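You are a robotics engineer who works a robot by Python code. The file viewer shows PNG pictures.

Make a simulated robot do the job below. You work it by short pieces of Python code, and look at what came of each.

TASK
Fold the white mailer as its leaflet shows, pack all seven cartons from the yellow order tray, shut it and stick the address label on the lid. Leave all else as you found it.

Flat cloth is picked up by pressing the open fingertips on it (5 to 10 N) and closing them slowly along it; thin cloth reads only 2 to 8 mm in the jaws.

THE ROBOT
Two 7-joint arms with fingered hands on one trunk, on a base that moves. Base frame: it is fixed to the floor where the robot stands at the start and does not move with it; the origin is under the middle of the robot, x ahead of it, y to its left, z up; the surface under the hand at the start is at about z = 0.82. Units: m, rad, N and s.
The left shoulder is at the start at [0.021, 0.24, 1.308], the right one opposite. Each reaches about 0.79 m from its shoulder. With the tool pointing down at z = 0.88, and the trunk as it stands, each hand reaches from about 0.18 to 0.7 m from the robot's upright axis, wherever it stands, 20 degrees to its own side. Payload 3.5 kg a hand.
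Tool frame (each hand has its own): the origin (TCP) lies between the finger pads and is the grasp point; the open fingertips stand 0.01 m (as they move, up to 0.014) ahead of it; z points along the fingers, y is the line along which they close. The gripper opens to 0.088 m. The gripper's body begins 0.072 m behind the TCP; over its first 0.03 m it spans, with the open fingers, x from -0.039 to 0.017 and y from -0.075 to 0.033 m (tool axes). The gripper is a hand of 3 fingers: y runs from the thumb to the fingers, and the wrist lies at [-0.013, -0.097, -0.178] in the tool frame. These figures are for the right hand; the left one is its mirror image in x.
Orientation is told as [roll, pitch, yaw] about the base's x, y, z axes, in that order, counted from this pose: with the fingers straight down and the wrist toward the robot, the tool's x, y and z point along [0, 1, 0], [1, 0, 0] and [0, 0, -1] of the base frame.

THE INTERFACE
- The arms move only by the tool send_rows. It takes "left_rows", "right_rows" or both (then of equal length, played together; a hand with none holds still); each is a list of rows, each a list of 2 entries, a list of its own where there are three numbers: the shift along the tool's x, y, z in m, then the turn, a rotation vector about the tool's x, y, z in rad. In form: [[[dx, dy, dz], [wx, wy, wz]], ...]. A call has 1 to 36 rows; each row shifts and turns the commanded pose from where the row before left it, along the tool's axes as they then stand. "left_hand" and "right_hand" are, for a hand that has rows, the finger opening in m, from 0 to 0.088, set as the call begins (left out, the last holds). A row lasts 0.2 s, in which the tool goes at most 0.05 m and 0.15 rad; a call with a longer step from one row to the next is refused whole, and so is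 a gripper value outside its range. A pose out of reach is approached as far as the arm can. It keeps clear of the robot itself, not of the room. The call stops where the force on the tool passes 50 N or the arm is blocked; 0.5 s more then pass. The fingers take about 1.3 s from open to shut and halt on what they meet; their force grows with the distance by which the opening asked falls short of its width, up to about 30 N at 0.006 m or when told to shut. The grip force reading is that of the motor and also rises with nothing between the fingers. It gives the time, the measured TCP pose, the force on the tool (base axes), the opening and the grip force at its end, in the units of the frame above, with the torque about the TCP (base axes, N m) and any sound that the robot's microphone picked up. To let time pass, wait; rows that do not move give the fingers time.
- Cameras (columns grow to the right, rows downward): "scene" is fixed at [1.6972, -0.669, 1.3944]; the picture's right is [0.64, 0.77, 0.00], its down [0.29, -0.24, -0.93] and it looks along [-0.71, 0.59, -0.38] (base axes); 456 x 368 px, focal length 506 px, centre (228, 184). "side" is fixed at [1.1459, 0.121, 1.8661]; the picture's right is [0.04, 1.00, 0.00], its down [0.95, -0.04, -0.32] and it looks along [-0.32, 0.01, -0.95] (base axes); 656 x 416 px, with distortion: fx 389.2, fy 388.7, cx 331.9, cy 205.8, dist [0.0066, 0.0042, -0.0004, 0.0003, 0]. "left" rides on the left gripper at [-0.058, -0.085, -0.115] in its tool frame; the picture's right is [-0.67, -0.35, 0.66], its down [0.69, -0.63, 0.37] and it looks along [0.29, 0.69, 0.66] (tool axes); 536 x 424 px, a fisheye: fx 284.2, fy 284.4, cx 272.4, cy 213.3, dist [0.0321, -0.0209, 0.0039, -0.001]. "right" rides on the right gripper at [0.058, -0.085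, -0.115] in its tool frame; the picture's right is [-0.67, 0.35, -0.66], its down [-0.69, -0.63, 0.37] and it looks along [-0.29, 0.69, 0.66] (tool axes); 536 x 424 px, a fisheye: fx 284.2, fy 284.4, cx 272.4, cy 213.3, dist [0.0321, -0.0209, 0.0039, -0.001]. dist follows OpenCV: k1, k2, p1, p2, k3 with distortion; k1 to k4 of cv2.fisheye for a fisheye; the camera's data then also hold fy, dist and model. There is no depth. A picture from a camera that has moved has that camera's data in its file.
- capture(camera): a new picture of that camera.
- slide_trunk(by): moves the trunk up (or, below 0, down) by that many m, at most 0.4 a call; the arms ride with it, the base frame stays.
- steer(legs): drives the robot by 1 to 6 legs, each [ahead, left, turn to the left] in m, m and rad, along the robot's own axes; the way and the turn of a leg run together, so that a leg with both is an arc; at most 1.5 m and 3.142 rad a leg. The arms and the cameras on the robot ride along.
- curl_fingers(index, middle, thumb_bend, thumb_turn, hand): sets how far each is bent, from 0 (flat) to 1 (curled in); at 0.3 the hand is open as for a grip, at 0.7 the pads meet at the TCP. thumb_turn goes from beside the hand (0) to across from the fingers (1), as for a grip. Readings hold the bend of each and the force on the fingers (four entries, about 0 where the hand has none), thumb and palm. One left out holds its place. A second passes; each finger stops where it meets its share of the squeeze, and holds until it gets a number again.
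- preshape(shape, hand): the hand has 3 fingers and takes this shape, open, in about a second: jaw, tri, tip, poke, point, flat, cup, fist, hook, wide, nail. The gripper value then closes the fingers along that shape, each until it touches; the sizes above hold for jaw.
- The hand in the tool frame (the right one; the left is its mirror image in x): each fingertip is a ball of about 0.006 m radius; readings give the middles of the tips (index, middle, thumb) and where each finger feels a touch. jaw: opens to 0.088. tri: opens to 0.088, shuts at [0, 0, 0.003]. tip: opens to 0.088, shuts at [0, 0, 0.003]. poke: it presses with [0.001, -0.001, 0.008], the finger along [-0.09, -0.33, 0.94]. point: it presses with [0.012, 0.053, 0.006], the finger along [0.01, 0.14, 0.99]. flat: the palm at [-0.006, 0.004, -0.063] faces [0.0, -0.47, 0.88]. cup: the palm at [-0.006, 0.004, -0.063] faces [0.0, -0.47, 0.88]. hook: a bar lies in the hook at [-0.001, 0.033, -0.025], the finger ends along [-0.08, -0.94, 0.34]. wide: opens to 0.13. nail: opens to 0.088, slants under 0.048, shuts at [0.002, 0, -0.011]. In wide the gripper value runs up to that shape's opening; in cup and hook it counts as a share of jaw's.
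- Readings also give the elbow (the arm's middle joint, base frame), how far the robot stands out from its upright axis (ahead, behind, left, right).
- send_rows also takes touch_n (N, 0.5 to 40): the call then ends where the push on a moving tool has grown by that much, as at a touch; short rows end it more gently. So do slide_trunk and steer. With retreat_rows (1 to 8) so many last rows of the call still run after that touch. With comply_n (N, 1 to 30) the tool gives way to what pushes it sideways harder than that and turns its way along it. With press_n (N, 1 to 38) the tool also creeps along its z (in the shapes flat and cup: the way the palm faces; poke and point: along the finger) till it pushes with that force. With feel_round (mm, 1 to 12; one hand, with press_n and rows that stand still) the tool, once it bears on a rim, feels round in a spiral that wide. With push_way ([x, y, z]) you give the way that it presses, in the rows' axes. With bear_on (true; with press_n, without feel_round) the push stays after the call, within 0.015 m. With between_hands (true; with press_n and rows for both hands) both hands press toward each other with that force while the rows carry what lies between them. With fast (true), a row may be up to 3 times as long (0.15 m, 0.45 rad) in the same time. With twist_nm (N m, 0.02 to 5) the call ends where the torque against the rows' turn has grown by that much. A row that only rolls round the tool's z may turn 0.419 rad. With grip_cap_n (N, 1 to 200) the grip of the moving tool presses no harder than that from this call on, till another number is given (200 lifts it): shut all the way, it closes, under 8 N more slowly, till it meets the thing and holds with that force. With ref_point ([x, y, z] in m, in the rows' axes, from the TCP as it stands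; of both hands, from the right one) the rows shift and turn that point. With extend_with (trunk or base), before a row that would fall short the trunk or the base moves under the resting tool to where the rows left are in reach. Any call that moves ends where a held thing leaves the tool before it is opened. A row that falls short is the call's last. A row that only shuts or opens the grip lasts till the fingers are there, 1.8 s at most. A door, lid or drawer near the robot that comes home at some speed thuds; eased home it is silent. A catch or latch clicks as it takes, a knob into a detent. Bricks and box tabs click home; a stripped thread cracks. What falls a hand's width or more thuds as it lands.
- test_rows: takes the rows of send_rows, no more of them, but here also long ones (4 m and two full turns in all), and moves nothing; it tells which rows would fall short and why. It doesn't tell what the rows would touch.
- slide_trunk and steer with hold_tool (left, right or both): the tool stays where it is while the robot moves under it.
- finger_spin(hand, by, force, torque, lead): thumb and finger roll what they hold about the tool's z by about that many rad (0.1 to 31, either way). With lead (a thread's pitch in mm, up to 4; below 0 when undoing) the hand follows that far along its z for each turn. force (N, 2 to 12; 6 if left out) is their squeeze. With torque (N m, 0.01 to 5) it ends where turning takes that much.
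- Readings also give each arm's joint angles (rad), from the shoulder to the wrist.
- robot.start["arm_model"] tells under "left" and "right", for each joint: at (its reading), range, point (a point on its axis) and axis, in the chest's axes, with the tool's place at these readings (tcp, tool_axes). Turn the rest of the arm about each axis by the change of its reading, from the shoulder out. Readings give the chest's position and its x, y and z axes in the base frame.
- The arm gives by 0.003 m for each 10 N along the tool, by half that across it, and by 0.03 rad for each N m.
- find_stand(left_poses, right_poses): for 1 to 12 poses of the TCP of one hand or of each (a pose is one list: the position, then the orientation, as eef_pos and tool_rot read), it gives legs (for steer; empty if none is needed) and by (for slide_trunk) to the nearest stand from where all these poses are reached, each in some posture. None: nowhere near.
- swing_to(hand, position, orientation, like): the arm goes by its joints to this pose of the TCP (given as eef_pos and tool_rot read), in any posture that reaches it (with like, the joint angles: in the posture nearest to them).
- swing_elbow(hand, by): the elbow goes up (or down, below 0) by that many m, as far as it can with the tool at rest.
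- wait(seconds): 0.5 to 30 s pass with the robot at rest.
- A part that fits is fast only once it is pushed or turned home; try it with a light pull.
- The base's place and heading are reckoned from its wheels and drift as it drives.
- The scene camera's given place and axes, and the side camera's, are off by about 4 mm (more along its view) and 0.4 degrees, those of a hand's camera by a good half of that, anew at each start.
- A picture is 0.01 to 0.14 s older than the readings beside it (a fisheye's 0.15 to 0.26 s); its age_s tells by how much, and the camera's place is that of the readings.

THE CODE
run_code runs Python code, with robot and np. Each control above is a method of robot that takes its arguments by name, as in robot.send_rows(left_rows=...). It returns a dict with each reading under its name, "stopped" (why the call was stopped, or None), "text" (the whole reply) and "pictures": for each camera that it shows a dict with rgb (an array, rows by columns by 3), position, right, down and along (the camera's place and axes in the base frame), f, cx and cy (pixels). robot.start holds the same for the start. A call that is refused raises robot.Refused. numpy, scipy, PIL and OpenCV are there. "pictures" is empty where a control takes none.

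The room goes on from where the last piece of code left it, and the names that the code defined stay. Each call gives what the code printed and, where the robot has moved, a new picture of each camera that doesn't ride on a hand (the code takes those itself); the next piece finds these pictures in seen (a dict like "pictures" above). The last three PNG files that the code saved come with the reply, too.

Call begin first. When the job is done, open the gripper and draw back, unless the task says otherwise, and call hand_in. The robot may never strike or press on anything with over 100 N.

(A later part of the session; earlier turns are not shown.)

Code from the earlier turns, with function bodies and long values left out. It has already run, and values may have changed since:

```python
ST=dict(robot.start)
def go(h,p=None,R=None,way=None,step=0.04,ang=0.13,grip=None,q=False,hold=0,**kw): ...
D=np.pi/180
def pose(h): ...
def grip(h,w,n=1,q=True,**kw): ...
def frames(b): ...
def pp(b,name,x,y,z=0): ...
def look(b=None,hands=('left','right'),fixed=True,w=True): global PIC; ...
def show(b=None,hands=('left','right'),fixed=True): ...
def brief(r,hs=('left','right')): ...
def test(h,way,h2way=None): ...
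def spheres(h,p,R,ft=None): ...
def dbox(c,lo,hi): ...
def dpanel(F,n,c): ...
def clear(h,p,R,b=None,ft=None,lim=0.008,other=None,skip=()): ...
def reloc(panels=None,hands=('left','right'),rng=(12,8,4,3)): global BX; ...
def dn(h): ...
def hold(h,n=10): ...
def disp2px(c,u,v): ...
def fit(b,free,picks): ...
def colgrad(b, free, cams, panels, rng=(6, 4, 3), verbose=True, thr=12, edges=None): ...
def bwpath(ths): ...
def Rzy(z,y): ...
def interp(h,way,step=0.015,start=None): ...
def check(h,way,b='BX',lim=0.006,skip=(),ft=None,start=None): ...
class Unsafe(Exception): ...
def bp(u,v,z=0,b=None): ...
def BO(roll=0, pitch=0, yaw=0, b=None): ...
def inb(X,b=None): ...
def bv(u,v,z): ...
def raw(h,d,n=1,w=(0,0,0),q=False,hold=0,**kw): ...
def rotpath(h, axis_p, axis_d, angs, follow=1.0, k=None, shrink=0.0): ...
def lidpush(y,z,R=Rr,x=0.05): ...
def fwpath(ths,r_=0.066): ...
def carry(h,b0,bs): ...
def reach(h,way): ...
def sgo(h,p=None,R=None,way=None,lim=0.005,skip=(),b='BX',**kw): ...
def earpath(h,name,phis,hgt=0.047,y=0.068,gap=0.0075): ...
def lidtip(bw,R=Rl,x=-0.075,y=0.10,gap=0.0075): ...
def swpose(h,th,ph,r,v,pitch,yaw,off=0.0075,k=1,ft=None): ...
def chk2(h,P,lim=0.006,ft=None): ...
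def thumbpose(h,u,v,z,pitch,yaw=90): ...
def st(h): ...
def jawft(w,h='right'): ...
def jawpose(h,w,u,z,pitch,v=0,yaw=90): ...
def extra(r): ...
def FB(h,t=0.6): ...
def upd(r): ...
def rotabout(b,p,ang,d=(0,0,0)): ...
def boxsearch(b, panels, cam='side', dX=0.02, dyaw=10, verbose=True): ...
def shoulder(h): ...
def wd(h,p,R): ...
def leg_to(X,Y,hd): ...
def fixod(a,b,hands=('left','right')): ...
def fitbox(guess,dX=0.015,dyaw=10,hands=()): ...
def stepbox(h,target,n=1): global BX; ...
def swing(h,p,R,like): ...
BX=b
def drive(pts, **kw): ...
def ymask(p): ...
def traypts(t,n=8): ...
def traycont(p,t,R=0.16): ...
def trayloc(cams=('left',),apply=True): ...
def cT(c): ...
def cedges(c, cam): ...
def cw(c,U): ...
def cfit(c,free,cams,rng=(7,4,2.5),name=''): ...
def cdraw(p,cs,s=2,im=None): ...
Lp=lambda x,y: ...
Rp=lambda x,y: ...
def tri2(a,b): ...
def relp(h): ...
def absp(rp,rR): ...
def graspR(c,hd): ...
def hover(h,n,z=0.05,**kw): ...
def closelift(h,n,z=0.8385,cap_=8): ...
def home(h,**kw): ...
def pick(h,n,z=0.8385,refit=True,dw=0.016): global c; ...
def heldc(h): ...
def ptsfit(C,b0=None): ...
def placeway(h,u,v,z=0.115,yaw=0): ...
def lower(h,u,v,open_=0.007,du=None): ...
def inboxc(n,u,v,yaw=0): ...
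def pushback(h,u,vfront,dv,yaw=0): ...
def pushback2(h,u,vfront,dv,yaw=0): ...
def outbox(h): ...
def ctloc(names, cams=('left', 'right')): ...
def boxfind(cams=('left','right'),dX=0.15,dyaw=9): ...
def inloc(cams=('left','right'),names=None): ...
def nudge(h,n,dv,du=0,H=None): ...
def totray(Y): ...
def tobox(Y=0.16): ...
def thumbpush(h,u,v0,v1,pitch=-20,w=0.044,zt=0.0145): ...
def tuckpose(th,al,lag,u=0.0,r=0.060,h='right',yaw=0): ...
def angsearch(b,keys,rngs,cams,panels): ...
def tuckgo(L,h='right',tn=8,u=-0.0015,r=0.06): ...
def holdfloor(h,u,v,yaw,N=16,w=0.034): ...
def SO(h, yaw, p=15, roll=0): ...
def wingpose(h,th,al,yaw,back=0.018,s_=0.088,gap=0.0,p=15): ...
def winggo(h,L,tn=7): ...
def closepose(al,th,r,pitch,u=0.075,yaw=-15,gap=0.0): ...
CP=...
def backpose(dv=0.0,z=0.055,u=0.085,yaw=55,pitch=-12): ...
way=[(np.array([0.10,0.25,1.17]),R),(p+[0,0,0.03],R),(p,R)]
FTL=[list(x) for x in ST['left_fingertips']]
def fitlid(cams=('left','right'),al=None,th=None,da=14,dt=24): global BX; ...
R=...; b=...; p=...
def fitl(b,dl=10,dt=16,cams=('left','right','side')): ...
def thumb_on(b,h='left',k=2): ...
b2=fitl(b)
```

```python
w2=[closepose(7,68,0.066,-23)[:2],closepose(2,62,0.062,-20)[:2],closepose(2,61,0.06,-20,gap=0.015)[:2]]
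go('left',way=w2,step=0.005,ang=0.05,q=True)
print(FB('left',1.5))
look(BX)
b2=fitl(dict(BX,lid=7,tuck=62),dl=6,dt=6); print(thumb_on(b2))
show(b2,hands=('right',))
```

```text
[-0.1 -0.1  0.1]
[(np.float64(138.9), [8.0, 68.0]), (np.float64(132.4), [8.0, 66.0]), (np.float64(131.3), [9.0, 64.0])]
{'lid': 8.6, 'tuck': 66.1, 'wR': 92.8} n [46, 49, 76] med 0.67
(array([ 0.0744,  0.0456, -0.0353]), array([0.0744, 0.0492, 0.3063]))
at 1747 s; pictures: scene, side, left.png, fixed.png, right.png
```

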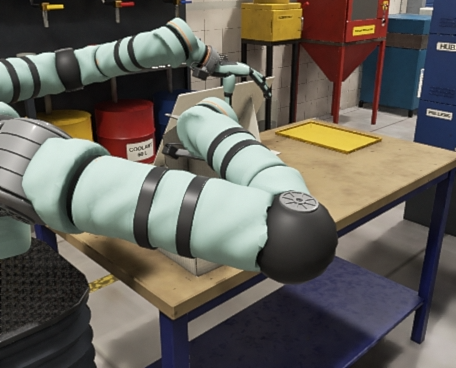

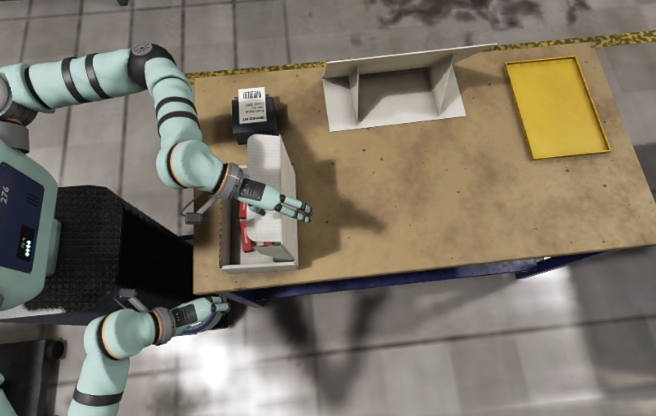

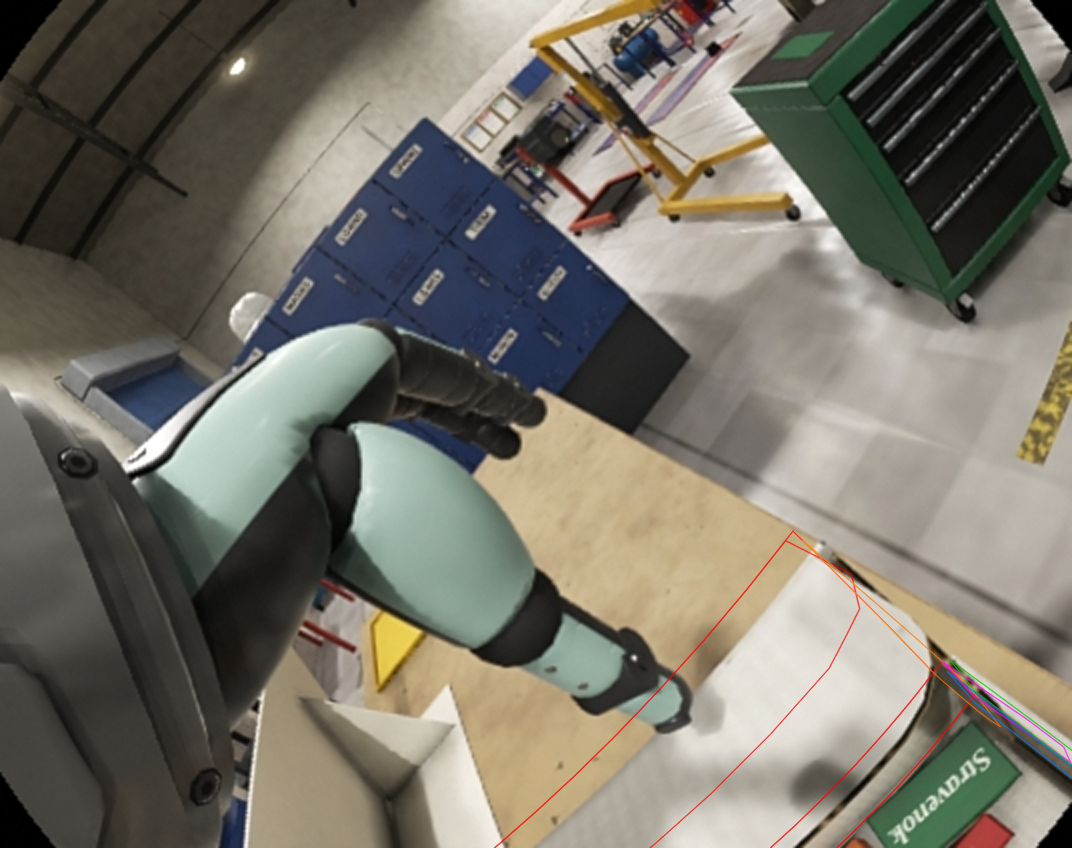

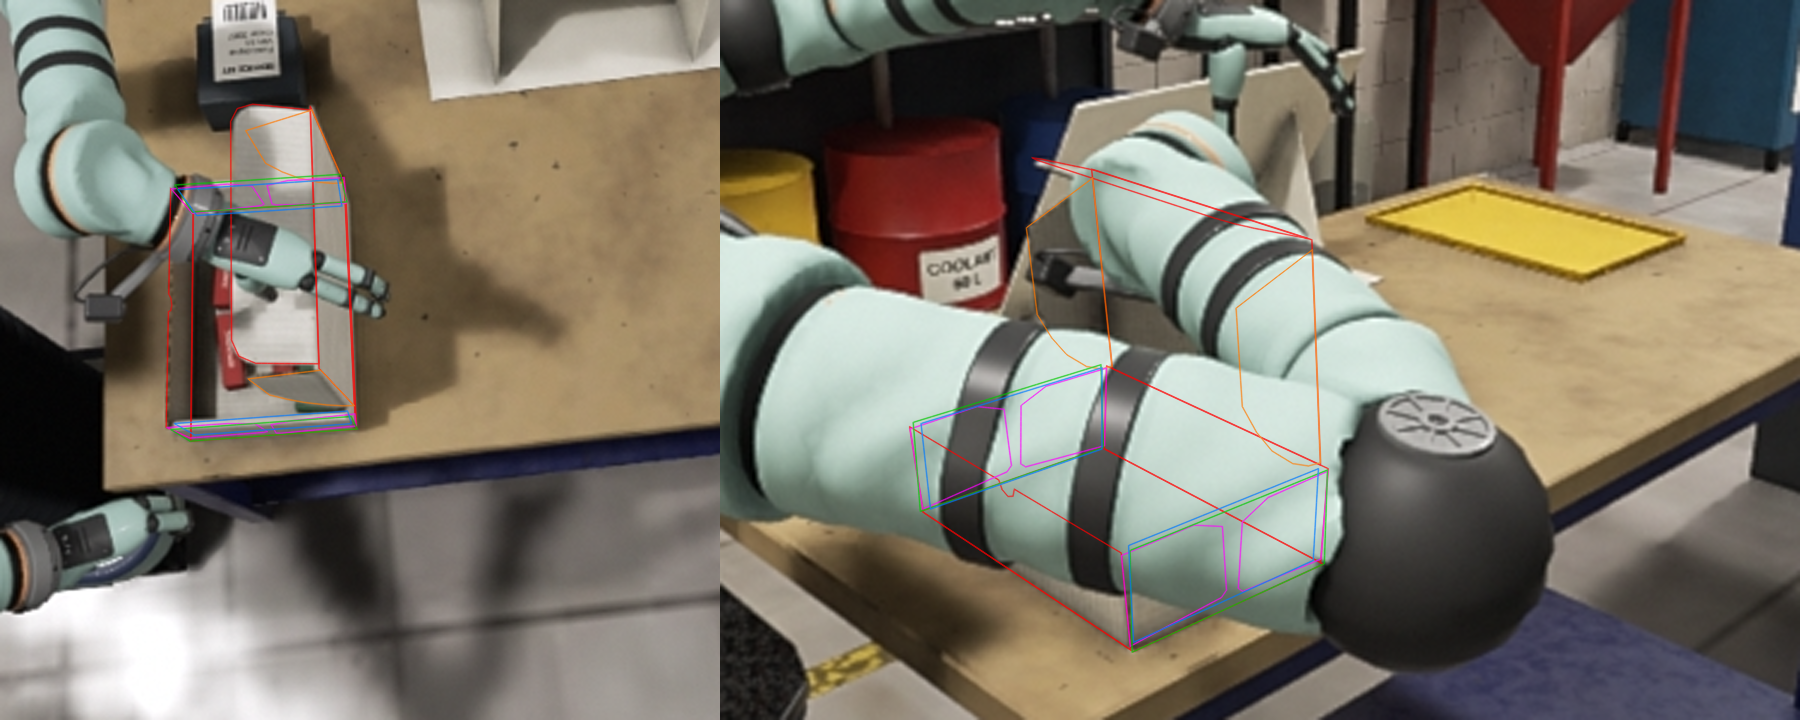

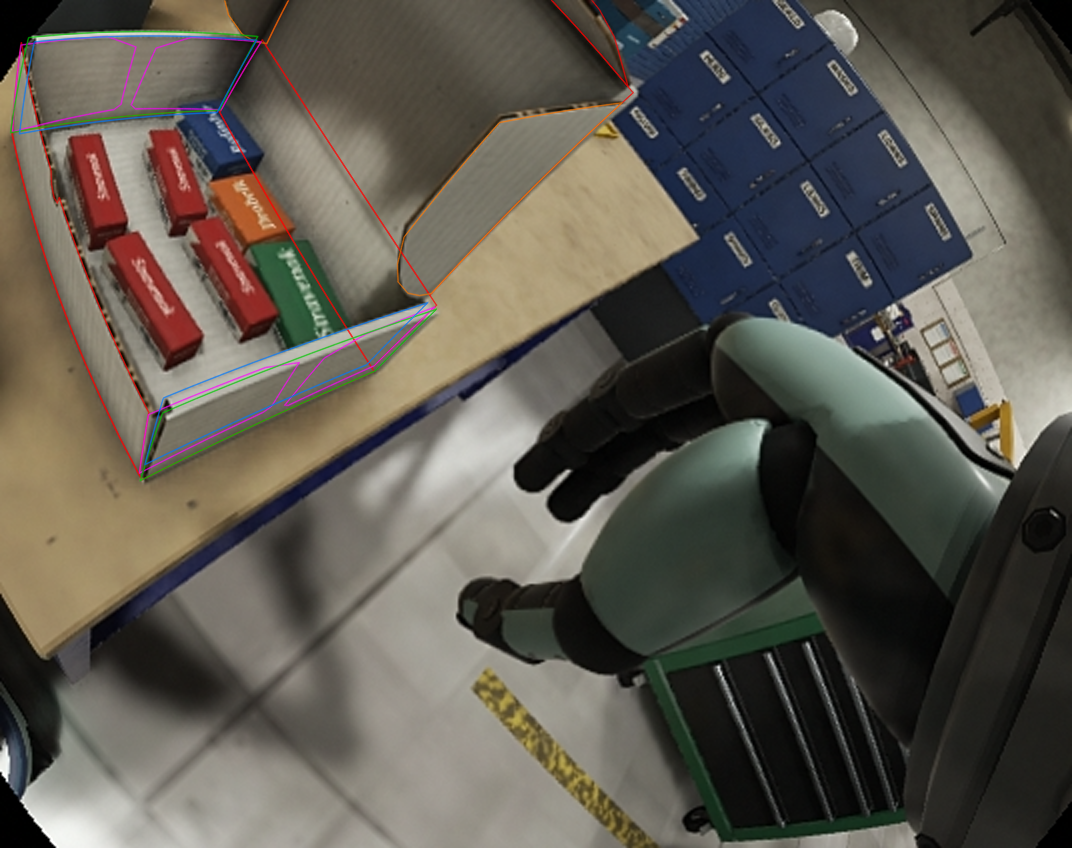

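```python
p,R,b=closepose(5,67,0.036,-20,gap=0.008); go('left',p,R,step=0.01,q=True)
for c in [(5,67,0.036,-20),(8,74,0.037,-21),(14,80,0.038,-23),(22,84,0.04,-26)]:
    p,R,b=closepose(*c); r=go('left',p,R,step=0.005,ang=0.05,q=True,touch_n=10); print(c,r['stopped'],'F',FB('left',1.0),ST['left_touch'])
look(b)
b2=fitl(b); print(thumb_on(b2)); show(b2)
```

```text
(5, 67, 0.036, -20) None F [-0.  -0.1 -0.2] [None, None, [-0.0044, -0.0503, 0.0072]]
(8, 74, 0.037, -21) None F [ 0.3 -0.1  1.4] [None, None, [-0.0032, -0.0579, 0.0048]]
(14, 80, 0.038, -23) None F [-0.8 -0.2  2.2] [None, None, [-0.0045, -0.0504, 0.0068]]
(22, 84, 0.04, -26) None F [-0.6  0.1  2.6] [None, None, [0.004, -0.0489, 0.0068]]
[(np.float64(180.1), [23.52800557925086, 84.0]), (np.float64(175.5), [23.52800557925086, 86.0]), (np.float64(169.2), [24.52800557925086, 82.0])]
{'lid': 23.5, 'tuck': 84.9, 'wR': 92.9} n [48, 53, 77] med 0.72
(array([ 0.0774,  0.0422, -0.0083]), array([ 0.0774, -0.0075,  0.2452]))
at 1759 s; pictures: scene, side, fixed.png, left.png, right.png
```

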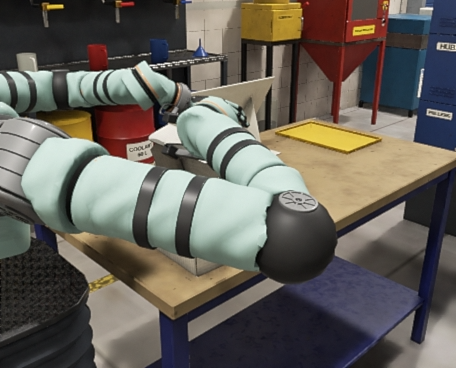

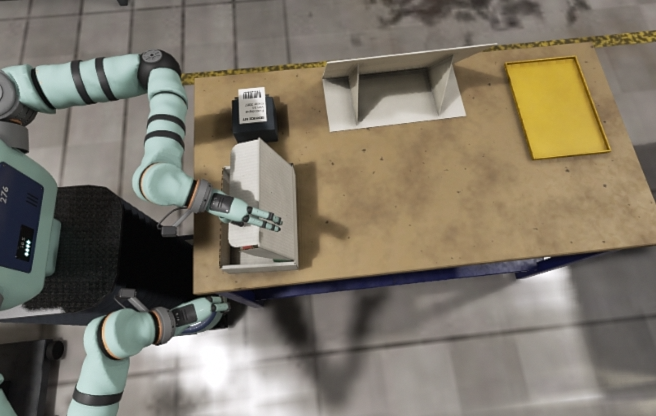

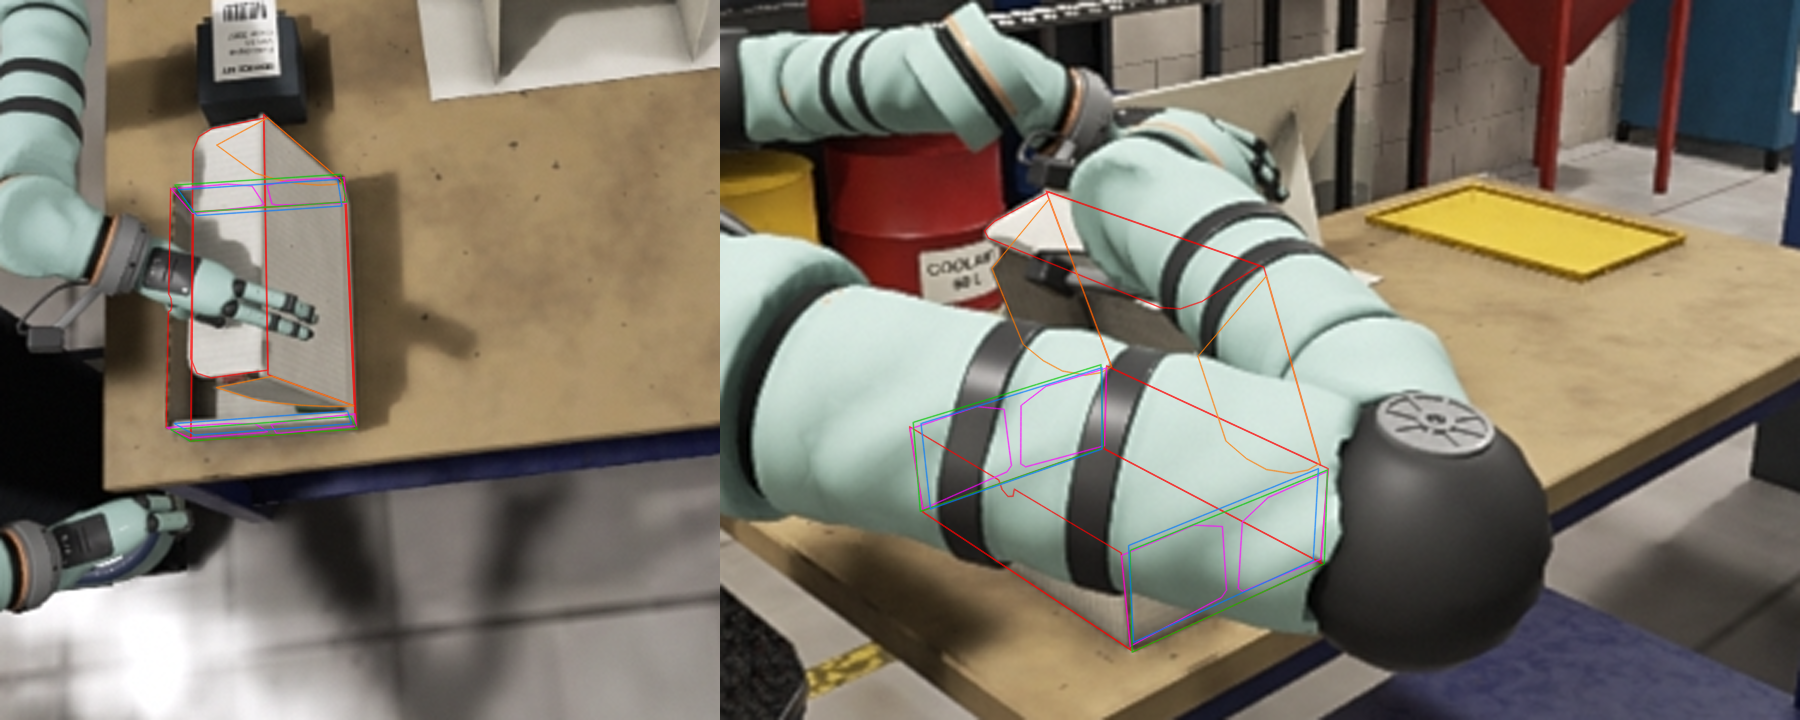

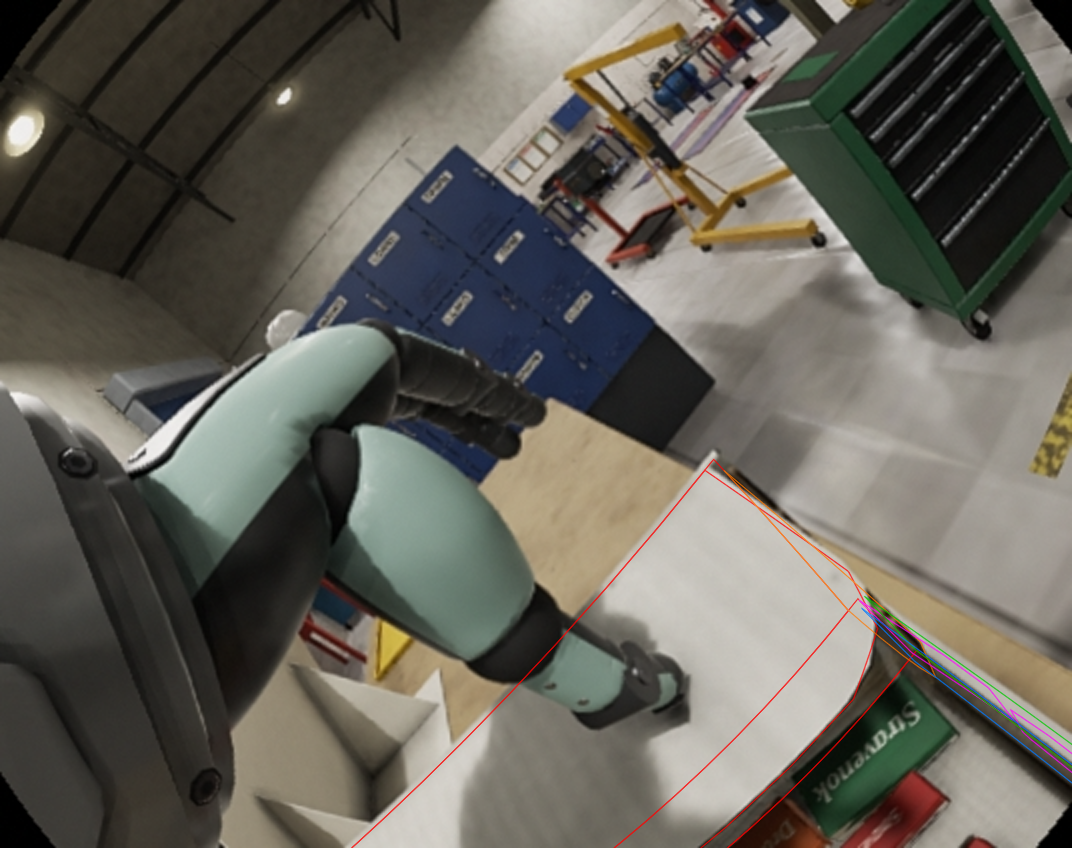

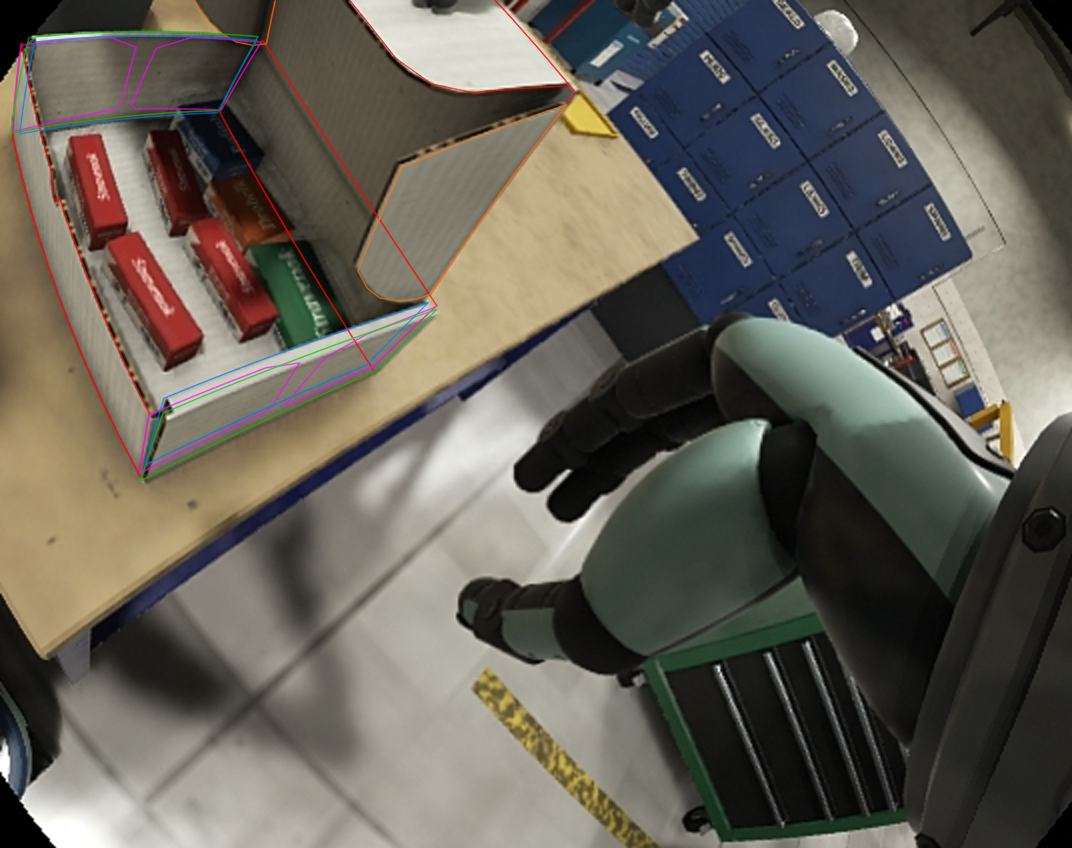

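```python
def adv(cs,tn=10,**kw):
    for c in cs:
        p,R,b=closepose(*c,**kw); r=go('left',p,R,step=0.005,ang=0.05,q=True,touch_n=tn); print(c,r['stopped'],'F',FB('left',1.2),ST['left_touch'],np.round(ST['left_finger forces'],1))
        if r['stopped']: break
    return b
def moments(b,F):
    T=thumb_on(b)[1]; H=inb(pp(b,'lid',0,0)); C=inb(pp(b,'tuck',0,0)); f=-np.array(F)
    m=lambda O_:(T[1]-O_[1])*f[2]-(T[2]-O_[2])*f[1]
    a=(b['lid']-(90-b['bw'])+b['tuck'])*D; t=np.array([-np.sin(a),np.cos(a)]); n=np.array([-np.cos(a),-np.sin(a)])
    print('al %.1f th %.1f Mlid %.3f Mtuck %.3f N %.2f T %.2f'%(b['lid']-(90-b['bw']),b['tuck'],m(H),m(C),f[1:]@n,f[1:]@t),'tip',inb(pp(b,'tuck',0,0.074)))
b=adv([(27,87,0.041,-27),(33,89,0.041,-28)])
F=FB('left',2.5); print(F)
look(b); b2=fitl(b); print(thumb_on(b2)); moments(b2,F); show(b2)
```

```text
(27, 87, 0.041, -27) None F [ 0.2 -0.6  2.8] [None, None, [0.0024, -0.0501, 0.0069]] [0.1 0.  0.1 0.1 2.7 0. ]
(33, 89, 0.041, -28) None F [ 0.9 -1.   3.4] [None, None, [0.0044, -0.0486, 0.0071]] [0.1 0.  0.  0.  3.4 0. ]
[ 0.8 -1.2  3.2]
[(np.float64(187.0), [35.52800557925086, 91.0]), (np.float64(185.7), [35.52800557925086, 89.0]), (np.float64(174.5), [35.52800557925086, 87.0])]
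{'lid': 35.9, 'tuck': 88.0, 'wR': 93.9} n [43, 59, 72] med 0.53
(array([ 0.0781,  0.0406, -0.0083]), array([ 0.0781, -0.0385,  0.2177]))
al 32.3 th 88.0 Mlid 0.267 Mtuck 0.142 N 3.37 T 0.58 tip [-0.     -0.0631  0.1937]
at 1769 s; pictures: scene, side, fixed.png, left.png, right.png
```

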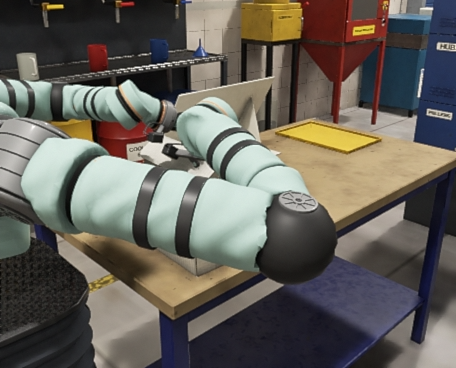

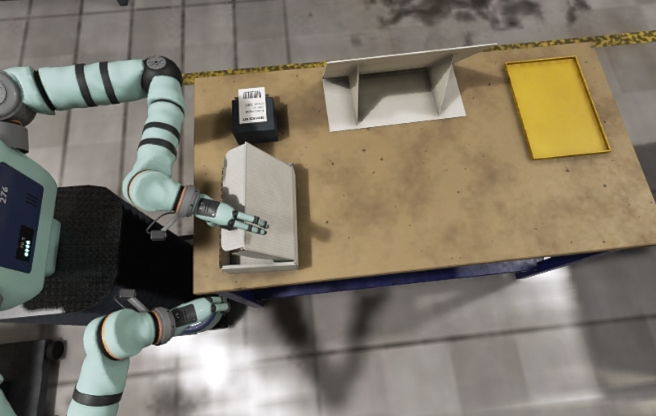

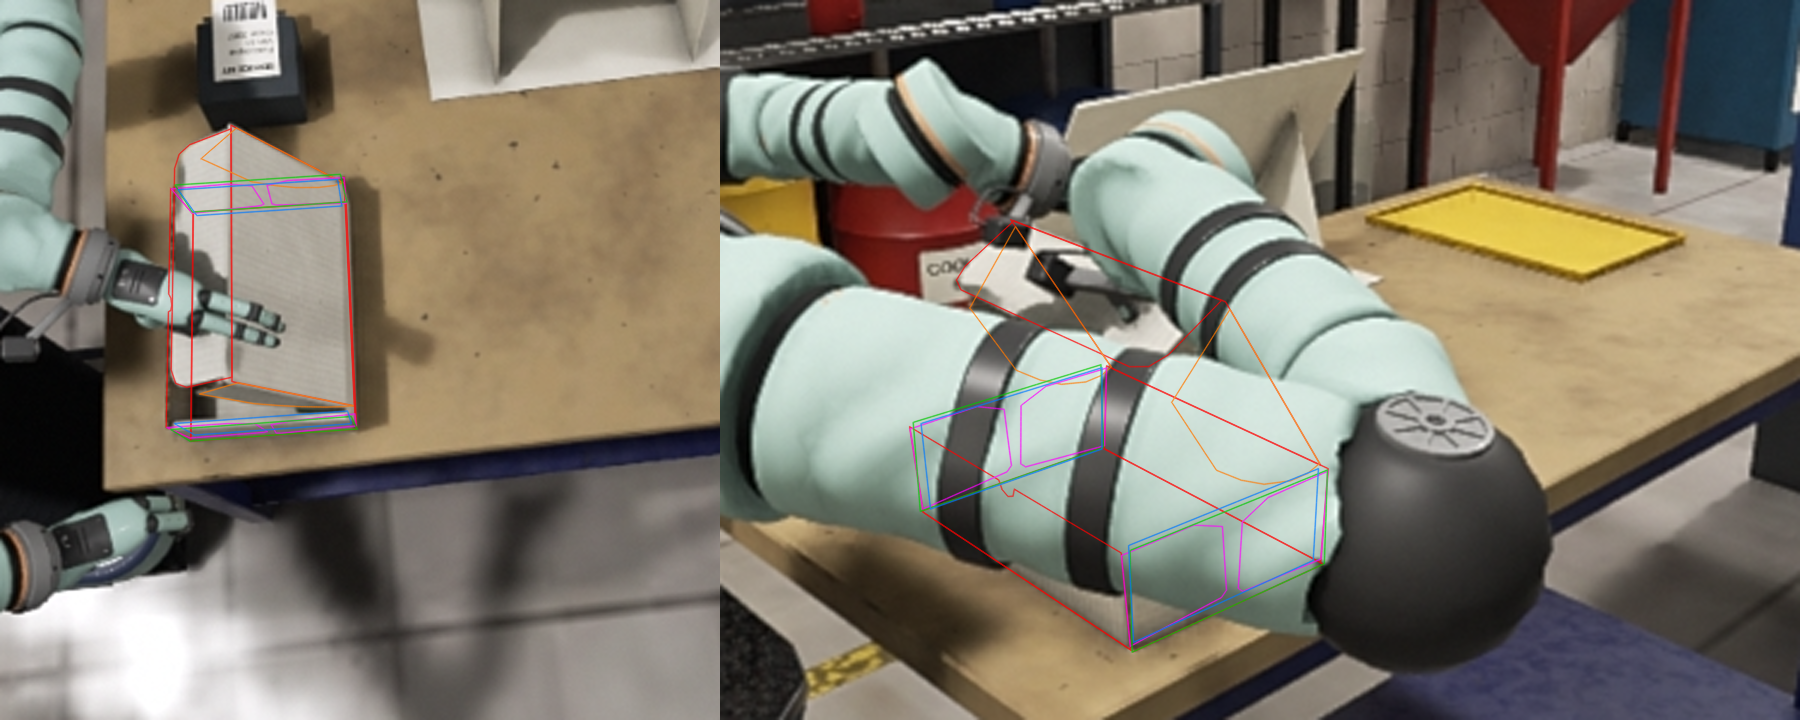

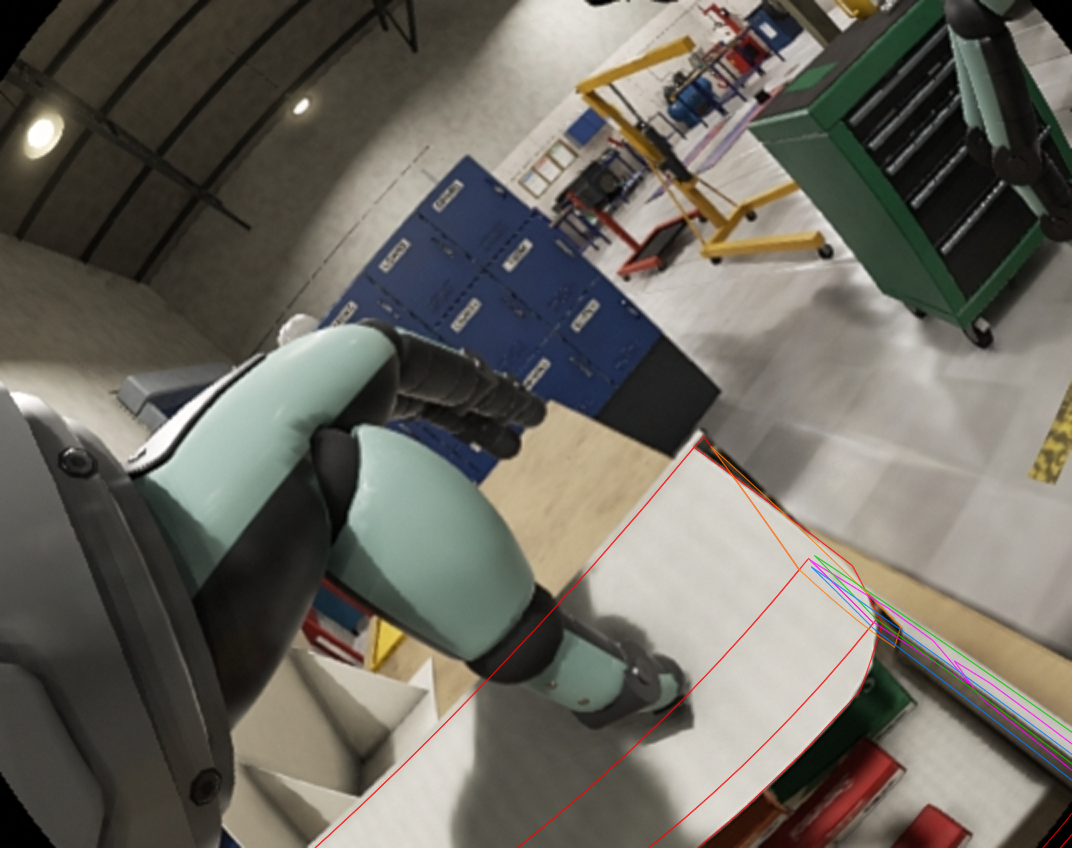

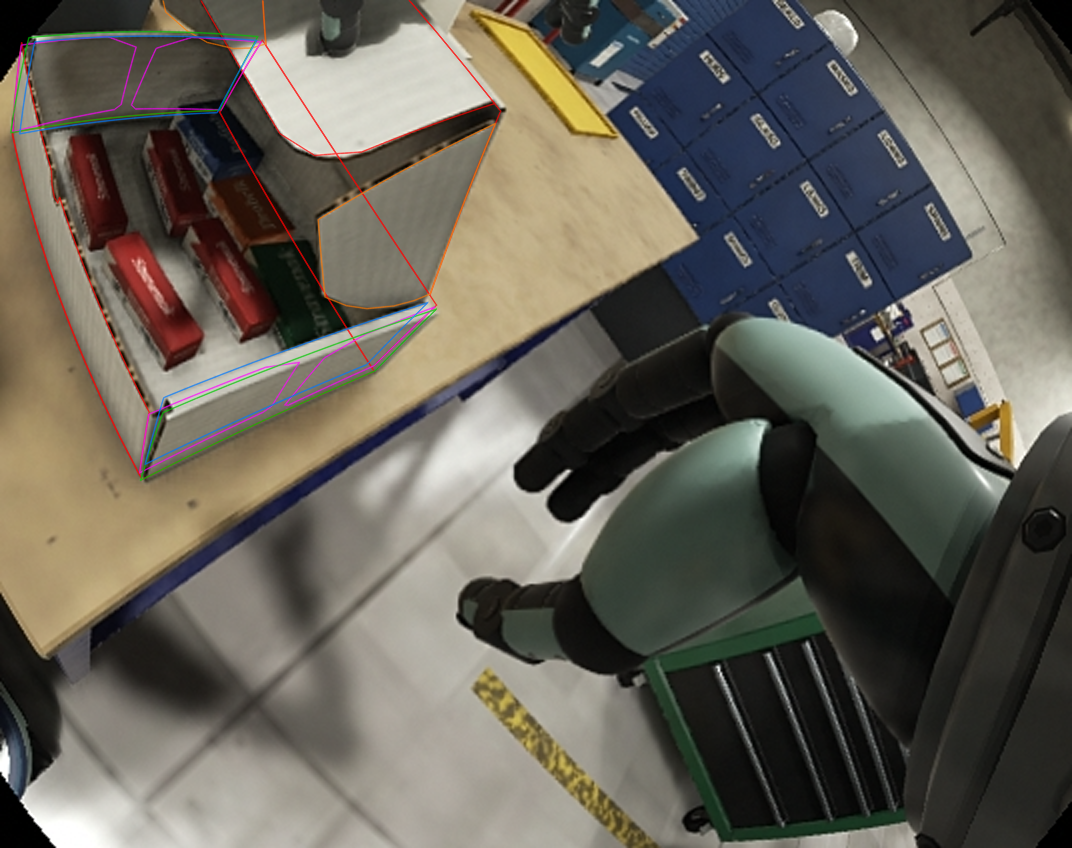

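```python
b=adv([(39,88,0.041,-30),(45,86,0.041,-32),(50,84,0.041,-34)],tn=5)
F=FB('left',2.5); print(F)
look(b); b2=fitl(b,dl=6,dt=10); print(thumb_on(b2)); moments(b2,F); show(b2)
```

```text
(39, 88, 0.041, -30) None F [ 0.5 -1.7  2.4] [None, None, [0.0028, -0.0485, 0.0069]] [0.  0.  0.  0.  2.9 0. ]
(45, 86, 0.041, -32) None F [-0.8 -1.5  2.3] [None, None, [0.0032, -0.0492, 0.0062]] [0.  0.  0.  0.  2.5 0.1]
(50, 84, 0.041, -34) None F [ 0.7 -1.5  1.9] [None, None, [0.0029, -0.0485, 0.0075]] [0.  0.  0.1 0.2 2.5 0.1]
[ 1.  -1.9  2. ]
[(np.float64(178.4), [52.52800557925086, 86.0]), (np.float64(173.5), [52.52800557925086, 84.0]), (np.float64(170.9), [52.52800557925086, 88.0])]
{'lid': 52.5, 'tuck': 85.6, 'wR': 91.7} n [20, 75, 90] med 0.69
(array([ 0.0755,  0.0436, -0.0085]), array([ 0.0755, -0.0757,  0.1726]))
al 49.0 th 85.6 Mlid 0.168 Mtuck 0.121 N 2.76 T 0.05 tip [ 0.     -0.0914  0.1453]
at 1783 s; pictures: scene, side, fixed.png, left.png, right.png
```

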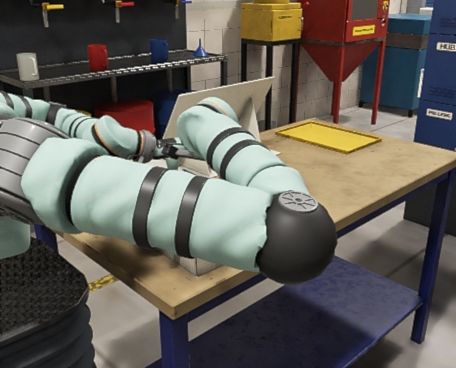

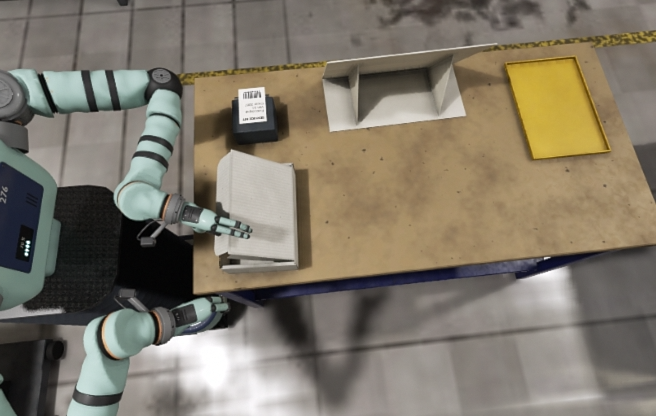

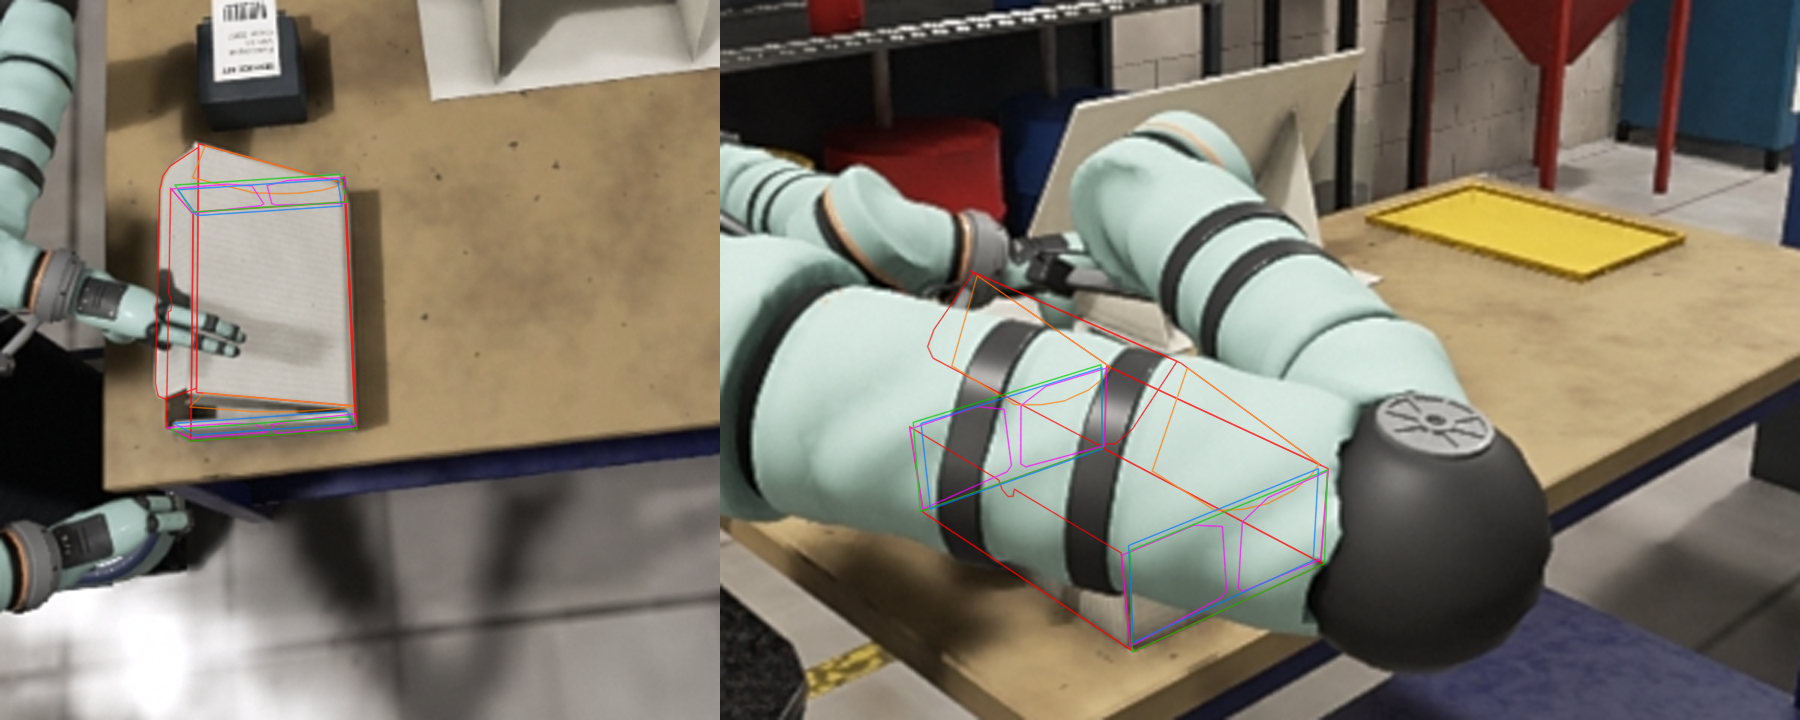

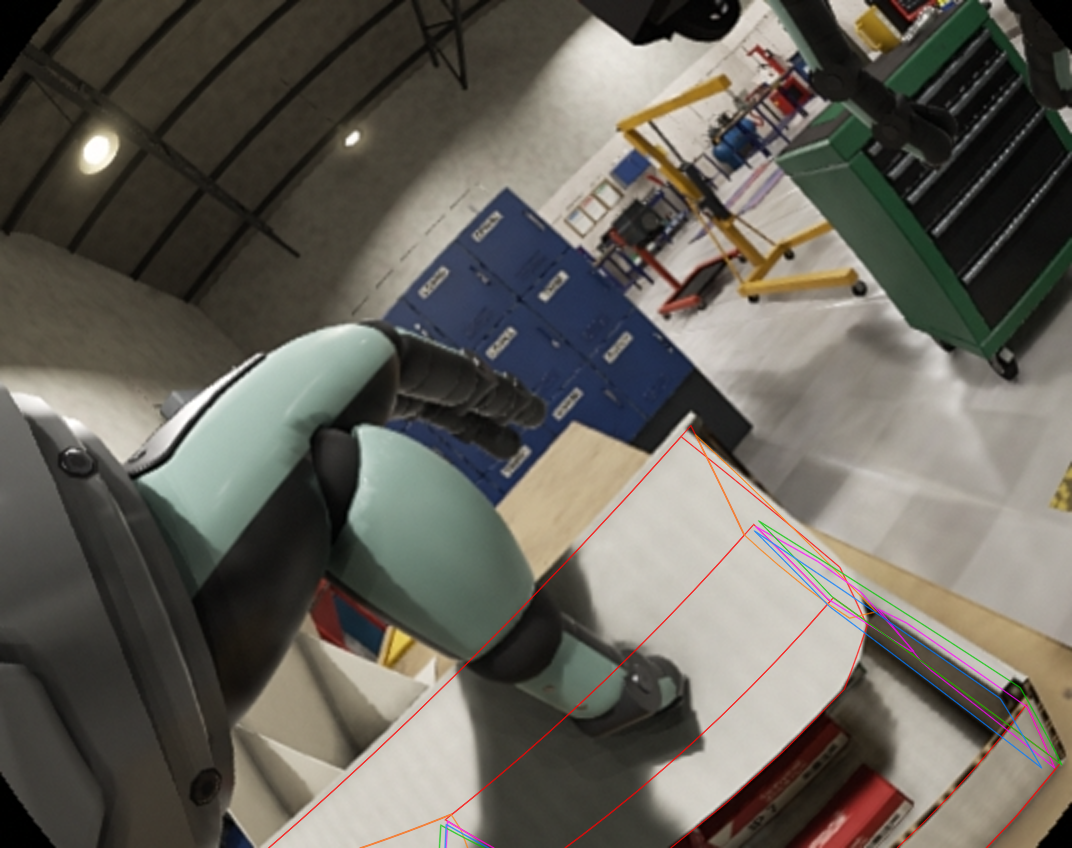

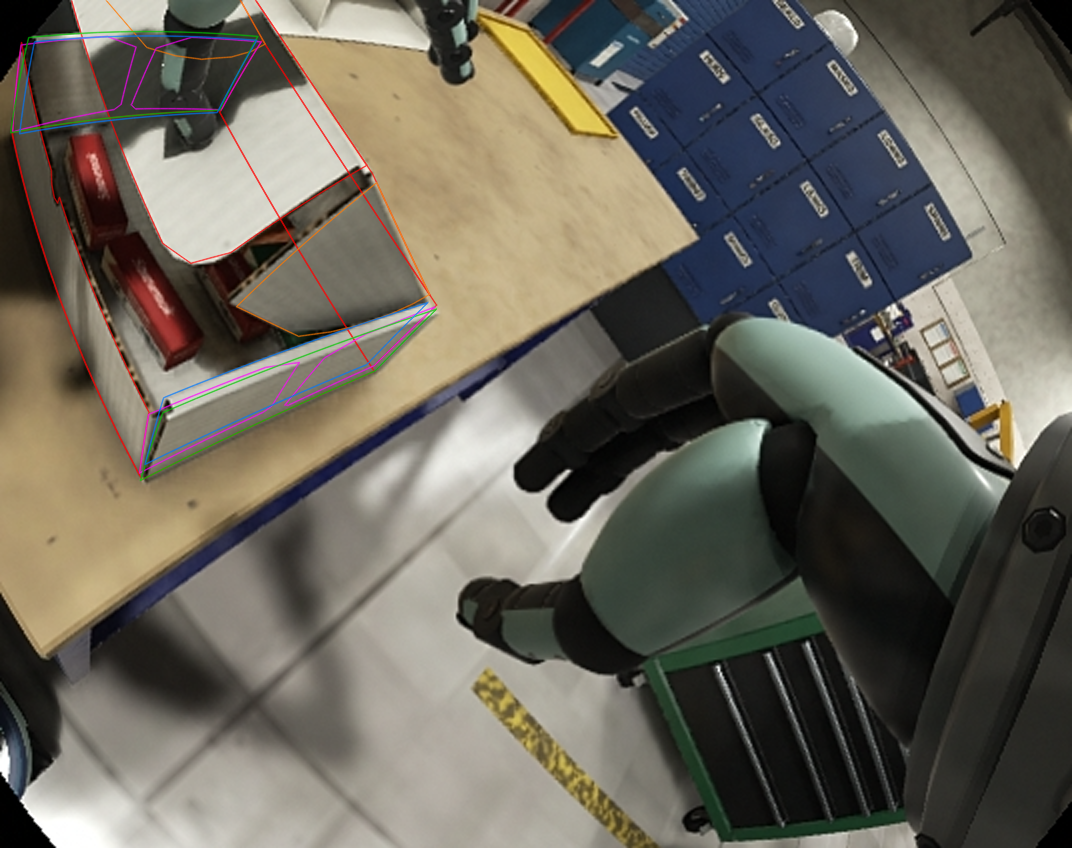

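```python
BX=dict(b2,wR=93)
grip('right',0.088); FTR=[list(x) for x in ST['right_fingertips']]; print(FTR)
for yaw,pitch,u,z in [(55,-12,0.085,0.055),(50,-8,0.1,0.05),(45,-5,0.11,0.05),(40,-5,0.115,0.045),(35,0,0.115,0.05),(45,-15,0.11,0.05)]:
    pb,Rb=backpose(0,z,u,yaw,pitch)
    cl=clear('right',pb,Rb,BX,lim=0.012,other=spheres('left',*pose('left')))
    cl2=clear('right',pb,Rb,dict(BX,lid=75,tuck=100),lim=0.012)
    print(yaw,pitch,u,z,'wd %.3f'%wd('right',pb,Rb),'thumb',inb(pb+Rb@np.array(FTR[2])),'mid',inb(pb+Rb@np.array(FTR[1])),cl,cl2)
```

```text
[[0.0038, 0.0497, 0.0017], [-0.0084, 0.0498, 0.0032], [0.0002, -0.0505, 0.0011]]
55 -12 0.085 0.055 wd 0.548 thumb [0.1675 0.0516 0.0348] mid [0.0917 0.1151 0.0536] {'palm2/lid': 2, 'palm2/wR': 2, 'kn/lid': 3, 'kn/wR': 8, 'thb/lid': 5, 'thb/wR': 4, 'thb/eBR': 7, 'thb/sR': 3, 'thb/iR': 7, 'idx/lid': -1, 'idx/bw': -2, 'idxT/bw': 2, 'mid/bw': 8, 'mid/lid': 8} {'thb/lid': 5, 'thb/wR': 5, 'thb/eBR': 7, 'thb/sR': 3, 'thb/iR': 7, 'idx/bw': -2, 'idx/lid': -1, 'idxT/bw': 2, 'mid/bw': 8, 'mid/lid': 8}
50 -8 0.1 0.05 wd 0.540 thumb [0.1784 0.0435 0.0366] mid [0.1076 0.1141 0.0485] {'palm2/lid': 7, 'palm2/wR': 7, 'kn/lid': 1, 'kn/wR': 2, 'thb/sR': 9, 'idx/lid': -1, 'idx/bw': -1, 'idxT/bw': 2, 'mid/lid': 6, 'mid/bw': 6, 'midT/bw': 12} {'thb/sR': 9, 'idx/lid': -1, 'idx/bw': -1, 'idxT/bw': 2, 'mid/bw': 6, 'mid/lid': 6, 'midT/bw': 12}
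45 -5 0.11 0.05 wd 0.532 thumb [0.1832 0.0365 0.0419] mid [0.1185 0.1134 0.0485] {'palm2/lid': 11, 'palm2/wR': 11, 'kn/lid': 3, 'kn/wR': 3, 'idx/lid': 0, 'idx/wR': 9, 'idx/bw': 0, 'idxT/bw': 2, 'mid/lid': 6, 'mid/wR': 8, 'mid/bw': 6, 'midT/bw': 11} {'idx/lid': 0, 'idx/bw': 0, 'idx/wR': 10, 'idxT/bw': 2, 'mid/bw': 6, 'mid/lid': 6, 'mid/wR': 9, 'midT/bw': 11}
40 -5 0.115 0.045 wd 0.524 thumb [0.182  0.0301 0.0369] mid [0.1242 0.1123 0.0435] {'palm2/lid': 9, 'palm2/wR': 9, 'kn/lid': -1, 'kn/wR': -1, 'thb/sR': 12, 'idx/bw': -4, 'idx/lid': -4, 'idx/wR': 3, 'idx/iR': 10, 'idx/eBR': 11, 'idxT/bw': 2, 'mid/bw': 4, 'mid/lid': 4, 'mid/wR': 5, 'mid/eBR': 6, 'mid/sR': 9, 'mid/iR': 11, 'midT/bw': 10} {'kn/lid': 9, 'kn/wR': 9, 'thb/sR': 12, 'idx/bw': -4, 'idx/lid': -4, 'idx/wR': 4, 'idx/iR': 10, 'idx/eBR': 11, 'idxT/bw': 2, 'mid/bw': 4, 'mid/lid': 4, 'mid/wR': 5, 'mid/eBR': 6, 'mid/sR': 9, 'mid/iR': 11, 'midT/bw': 10}
35 0 0.115 0.05 wd 0.525 thumb [0.1754 0.0246 0.0506] mid [0.1249 0.1117 0.0485] {'palm2/lid': 8, 'palm2/wR': 8, 'kn/lid': 5, 'kn/wR': 5, 'thb/lid': 9, 'thb/wR': 8, 'cam/lid': 4, 'cam/tuck': 5, 'cam/wR': -4, 'idx/lid': 1, 'idx/wR': 8, 'idx/bw': 1, 'idxT/bw': 2, 'mid/bw': 7, 'mid/lid': 7, 'mid/wR': 8, 'mid/eBR': 10, 'midT/bw': 9} {'thb/lid': 12, 'thb/wR': 12, 'idx/bw': 1, 'idx/lid': 1, 'idx/wR': 9, 'idxT/bw': 2, 'mid/bw': 7, 'mid/lid': 7, 'mid/wR': 8, 'mid/eBR': 10, 'midT/bw': 9}
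45 -15 0.11 0.05 wd 0.522 thumb [0.1811 0.0386 0.0246] mid [0.1183 0.1136 0.0486] {'kn/lid': -2, 'kn/wR': -2, 'idx/bw': -3, 'idx/lid': -4, 'idx/wR': 0, 'idx/iR': 10, 'idxT/bw': 2, 'mid/bw': 2, 'mid/lid': 2, 'mid/wR': 3, 'mid/eBR': 6, 'mid/sR': 9, 'mid/iR': 9, 'midT/bw': 11} {'kn/lid': 8, 'kn/wR': 8, 'idx/bw': -3, 'idx/lid': -3, 'idx/wR': 4, 'idx/iR': 10, 'idxT/bw': 2, 'mid/bw': 2, 'mid/lid': 2, 'mid/wR': 3, 'mid/eBR': 6, 'mid/sR': 9, 'mid/iR': 9, 'midT/bw': 11}
at 1786 s; pictures: scene, side
```

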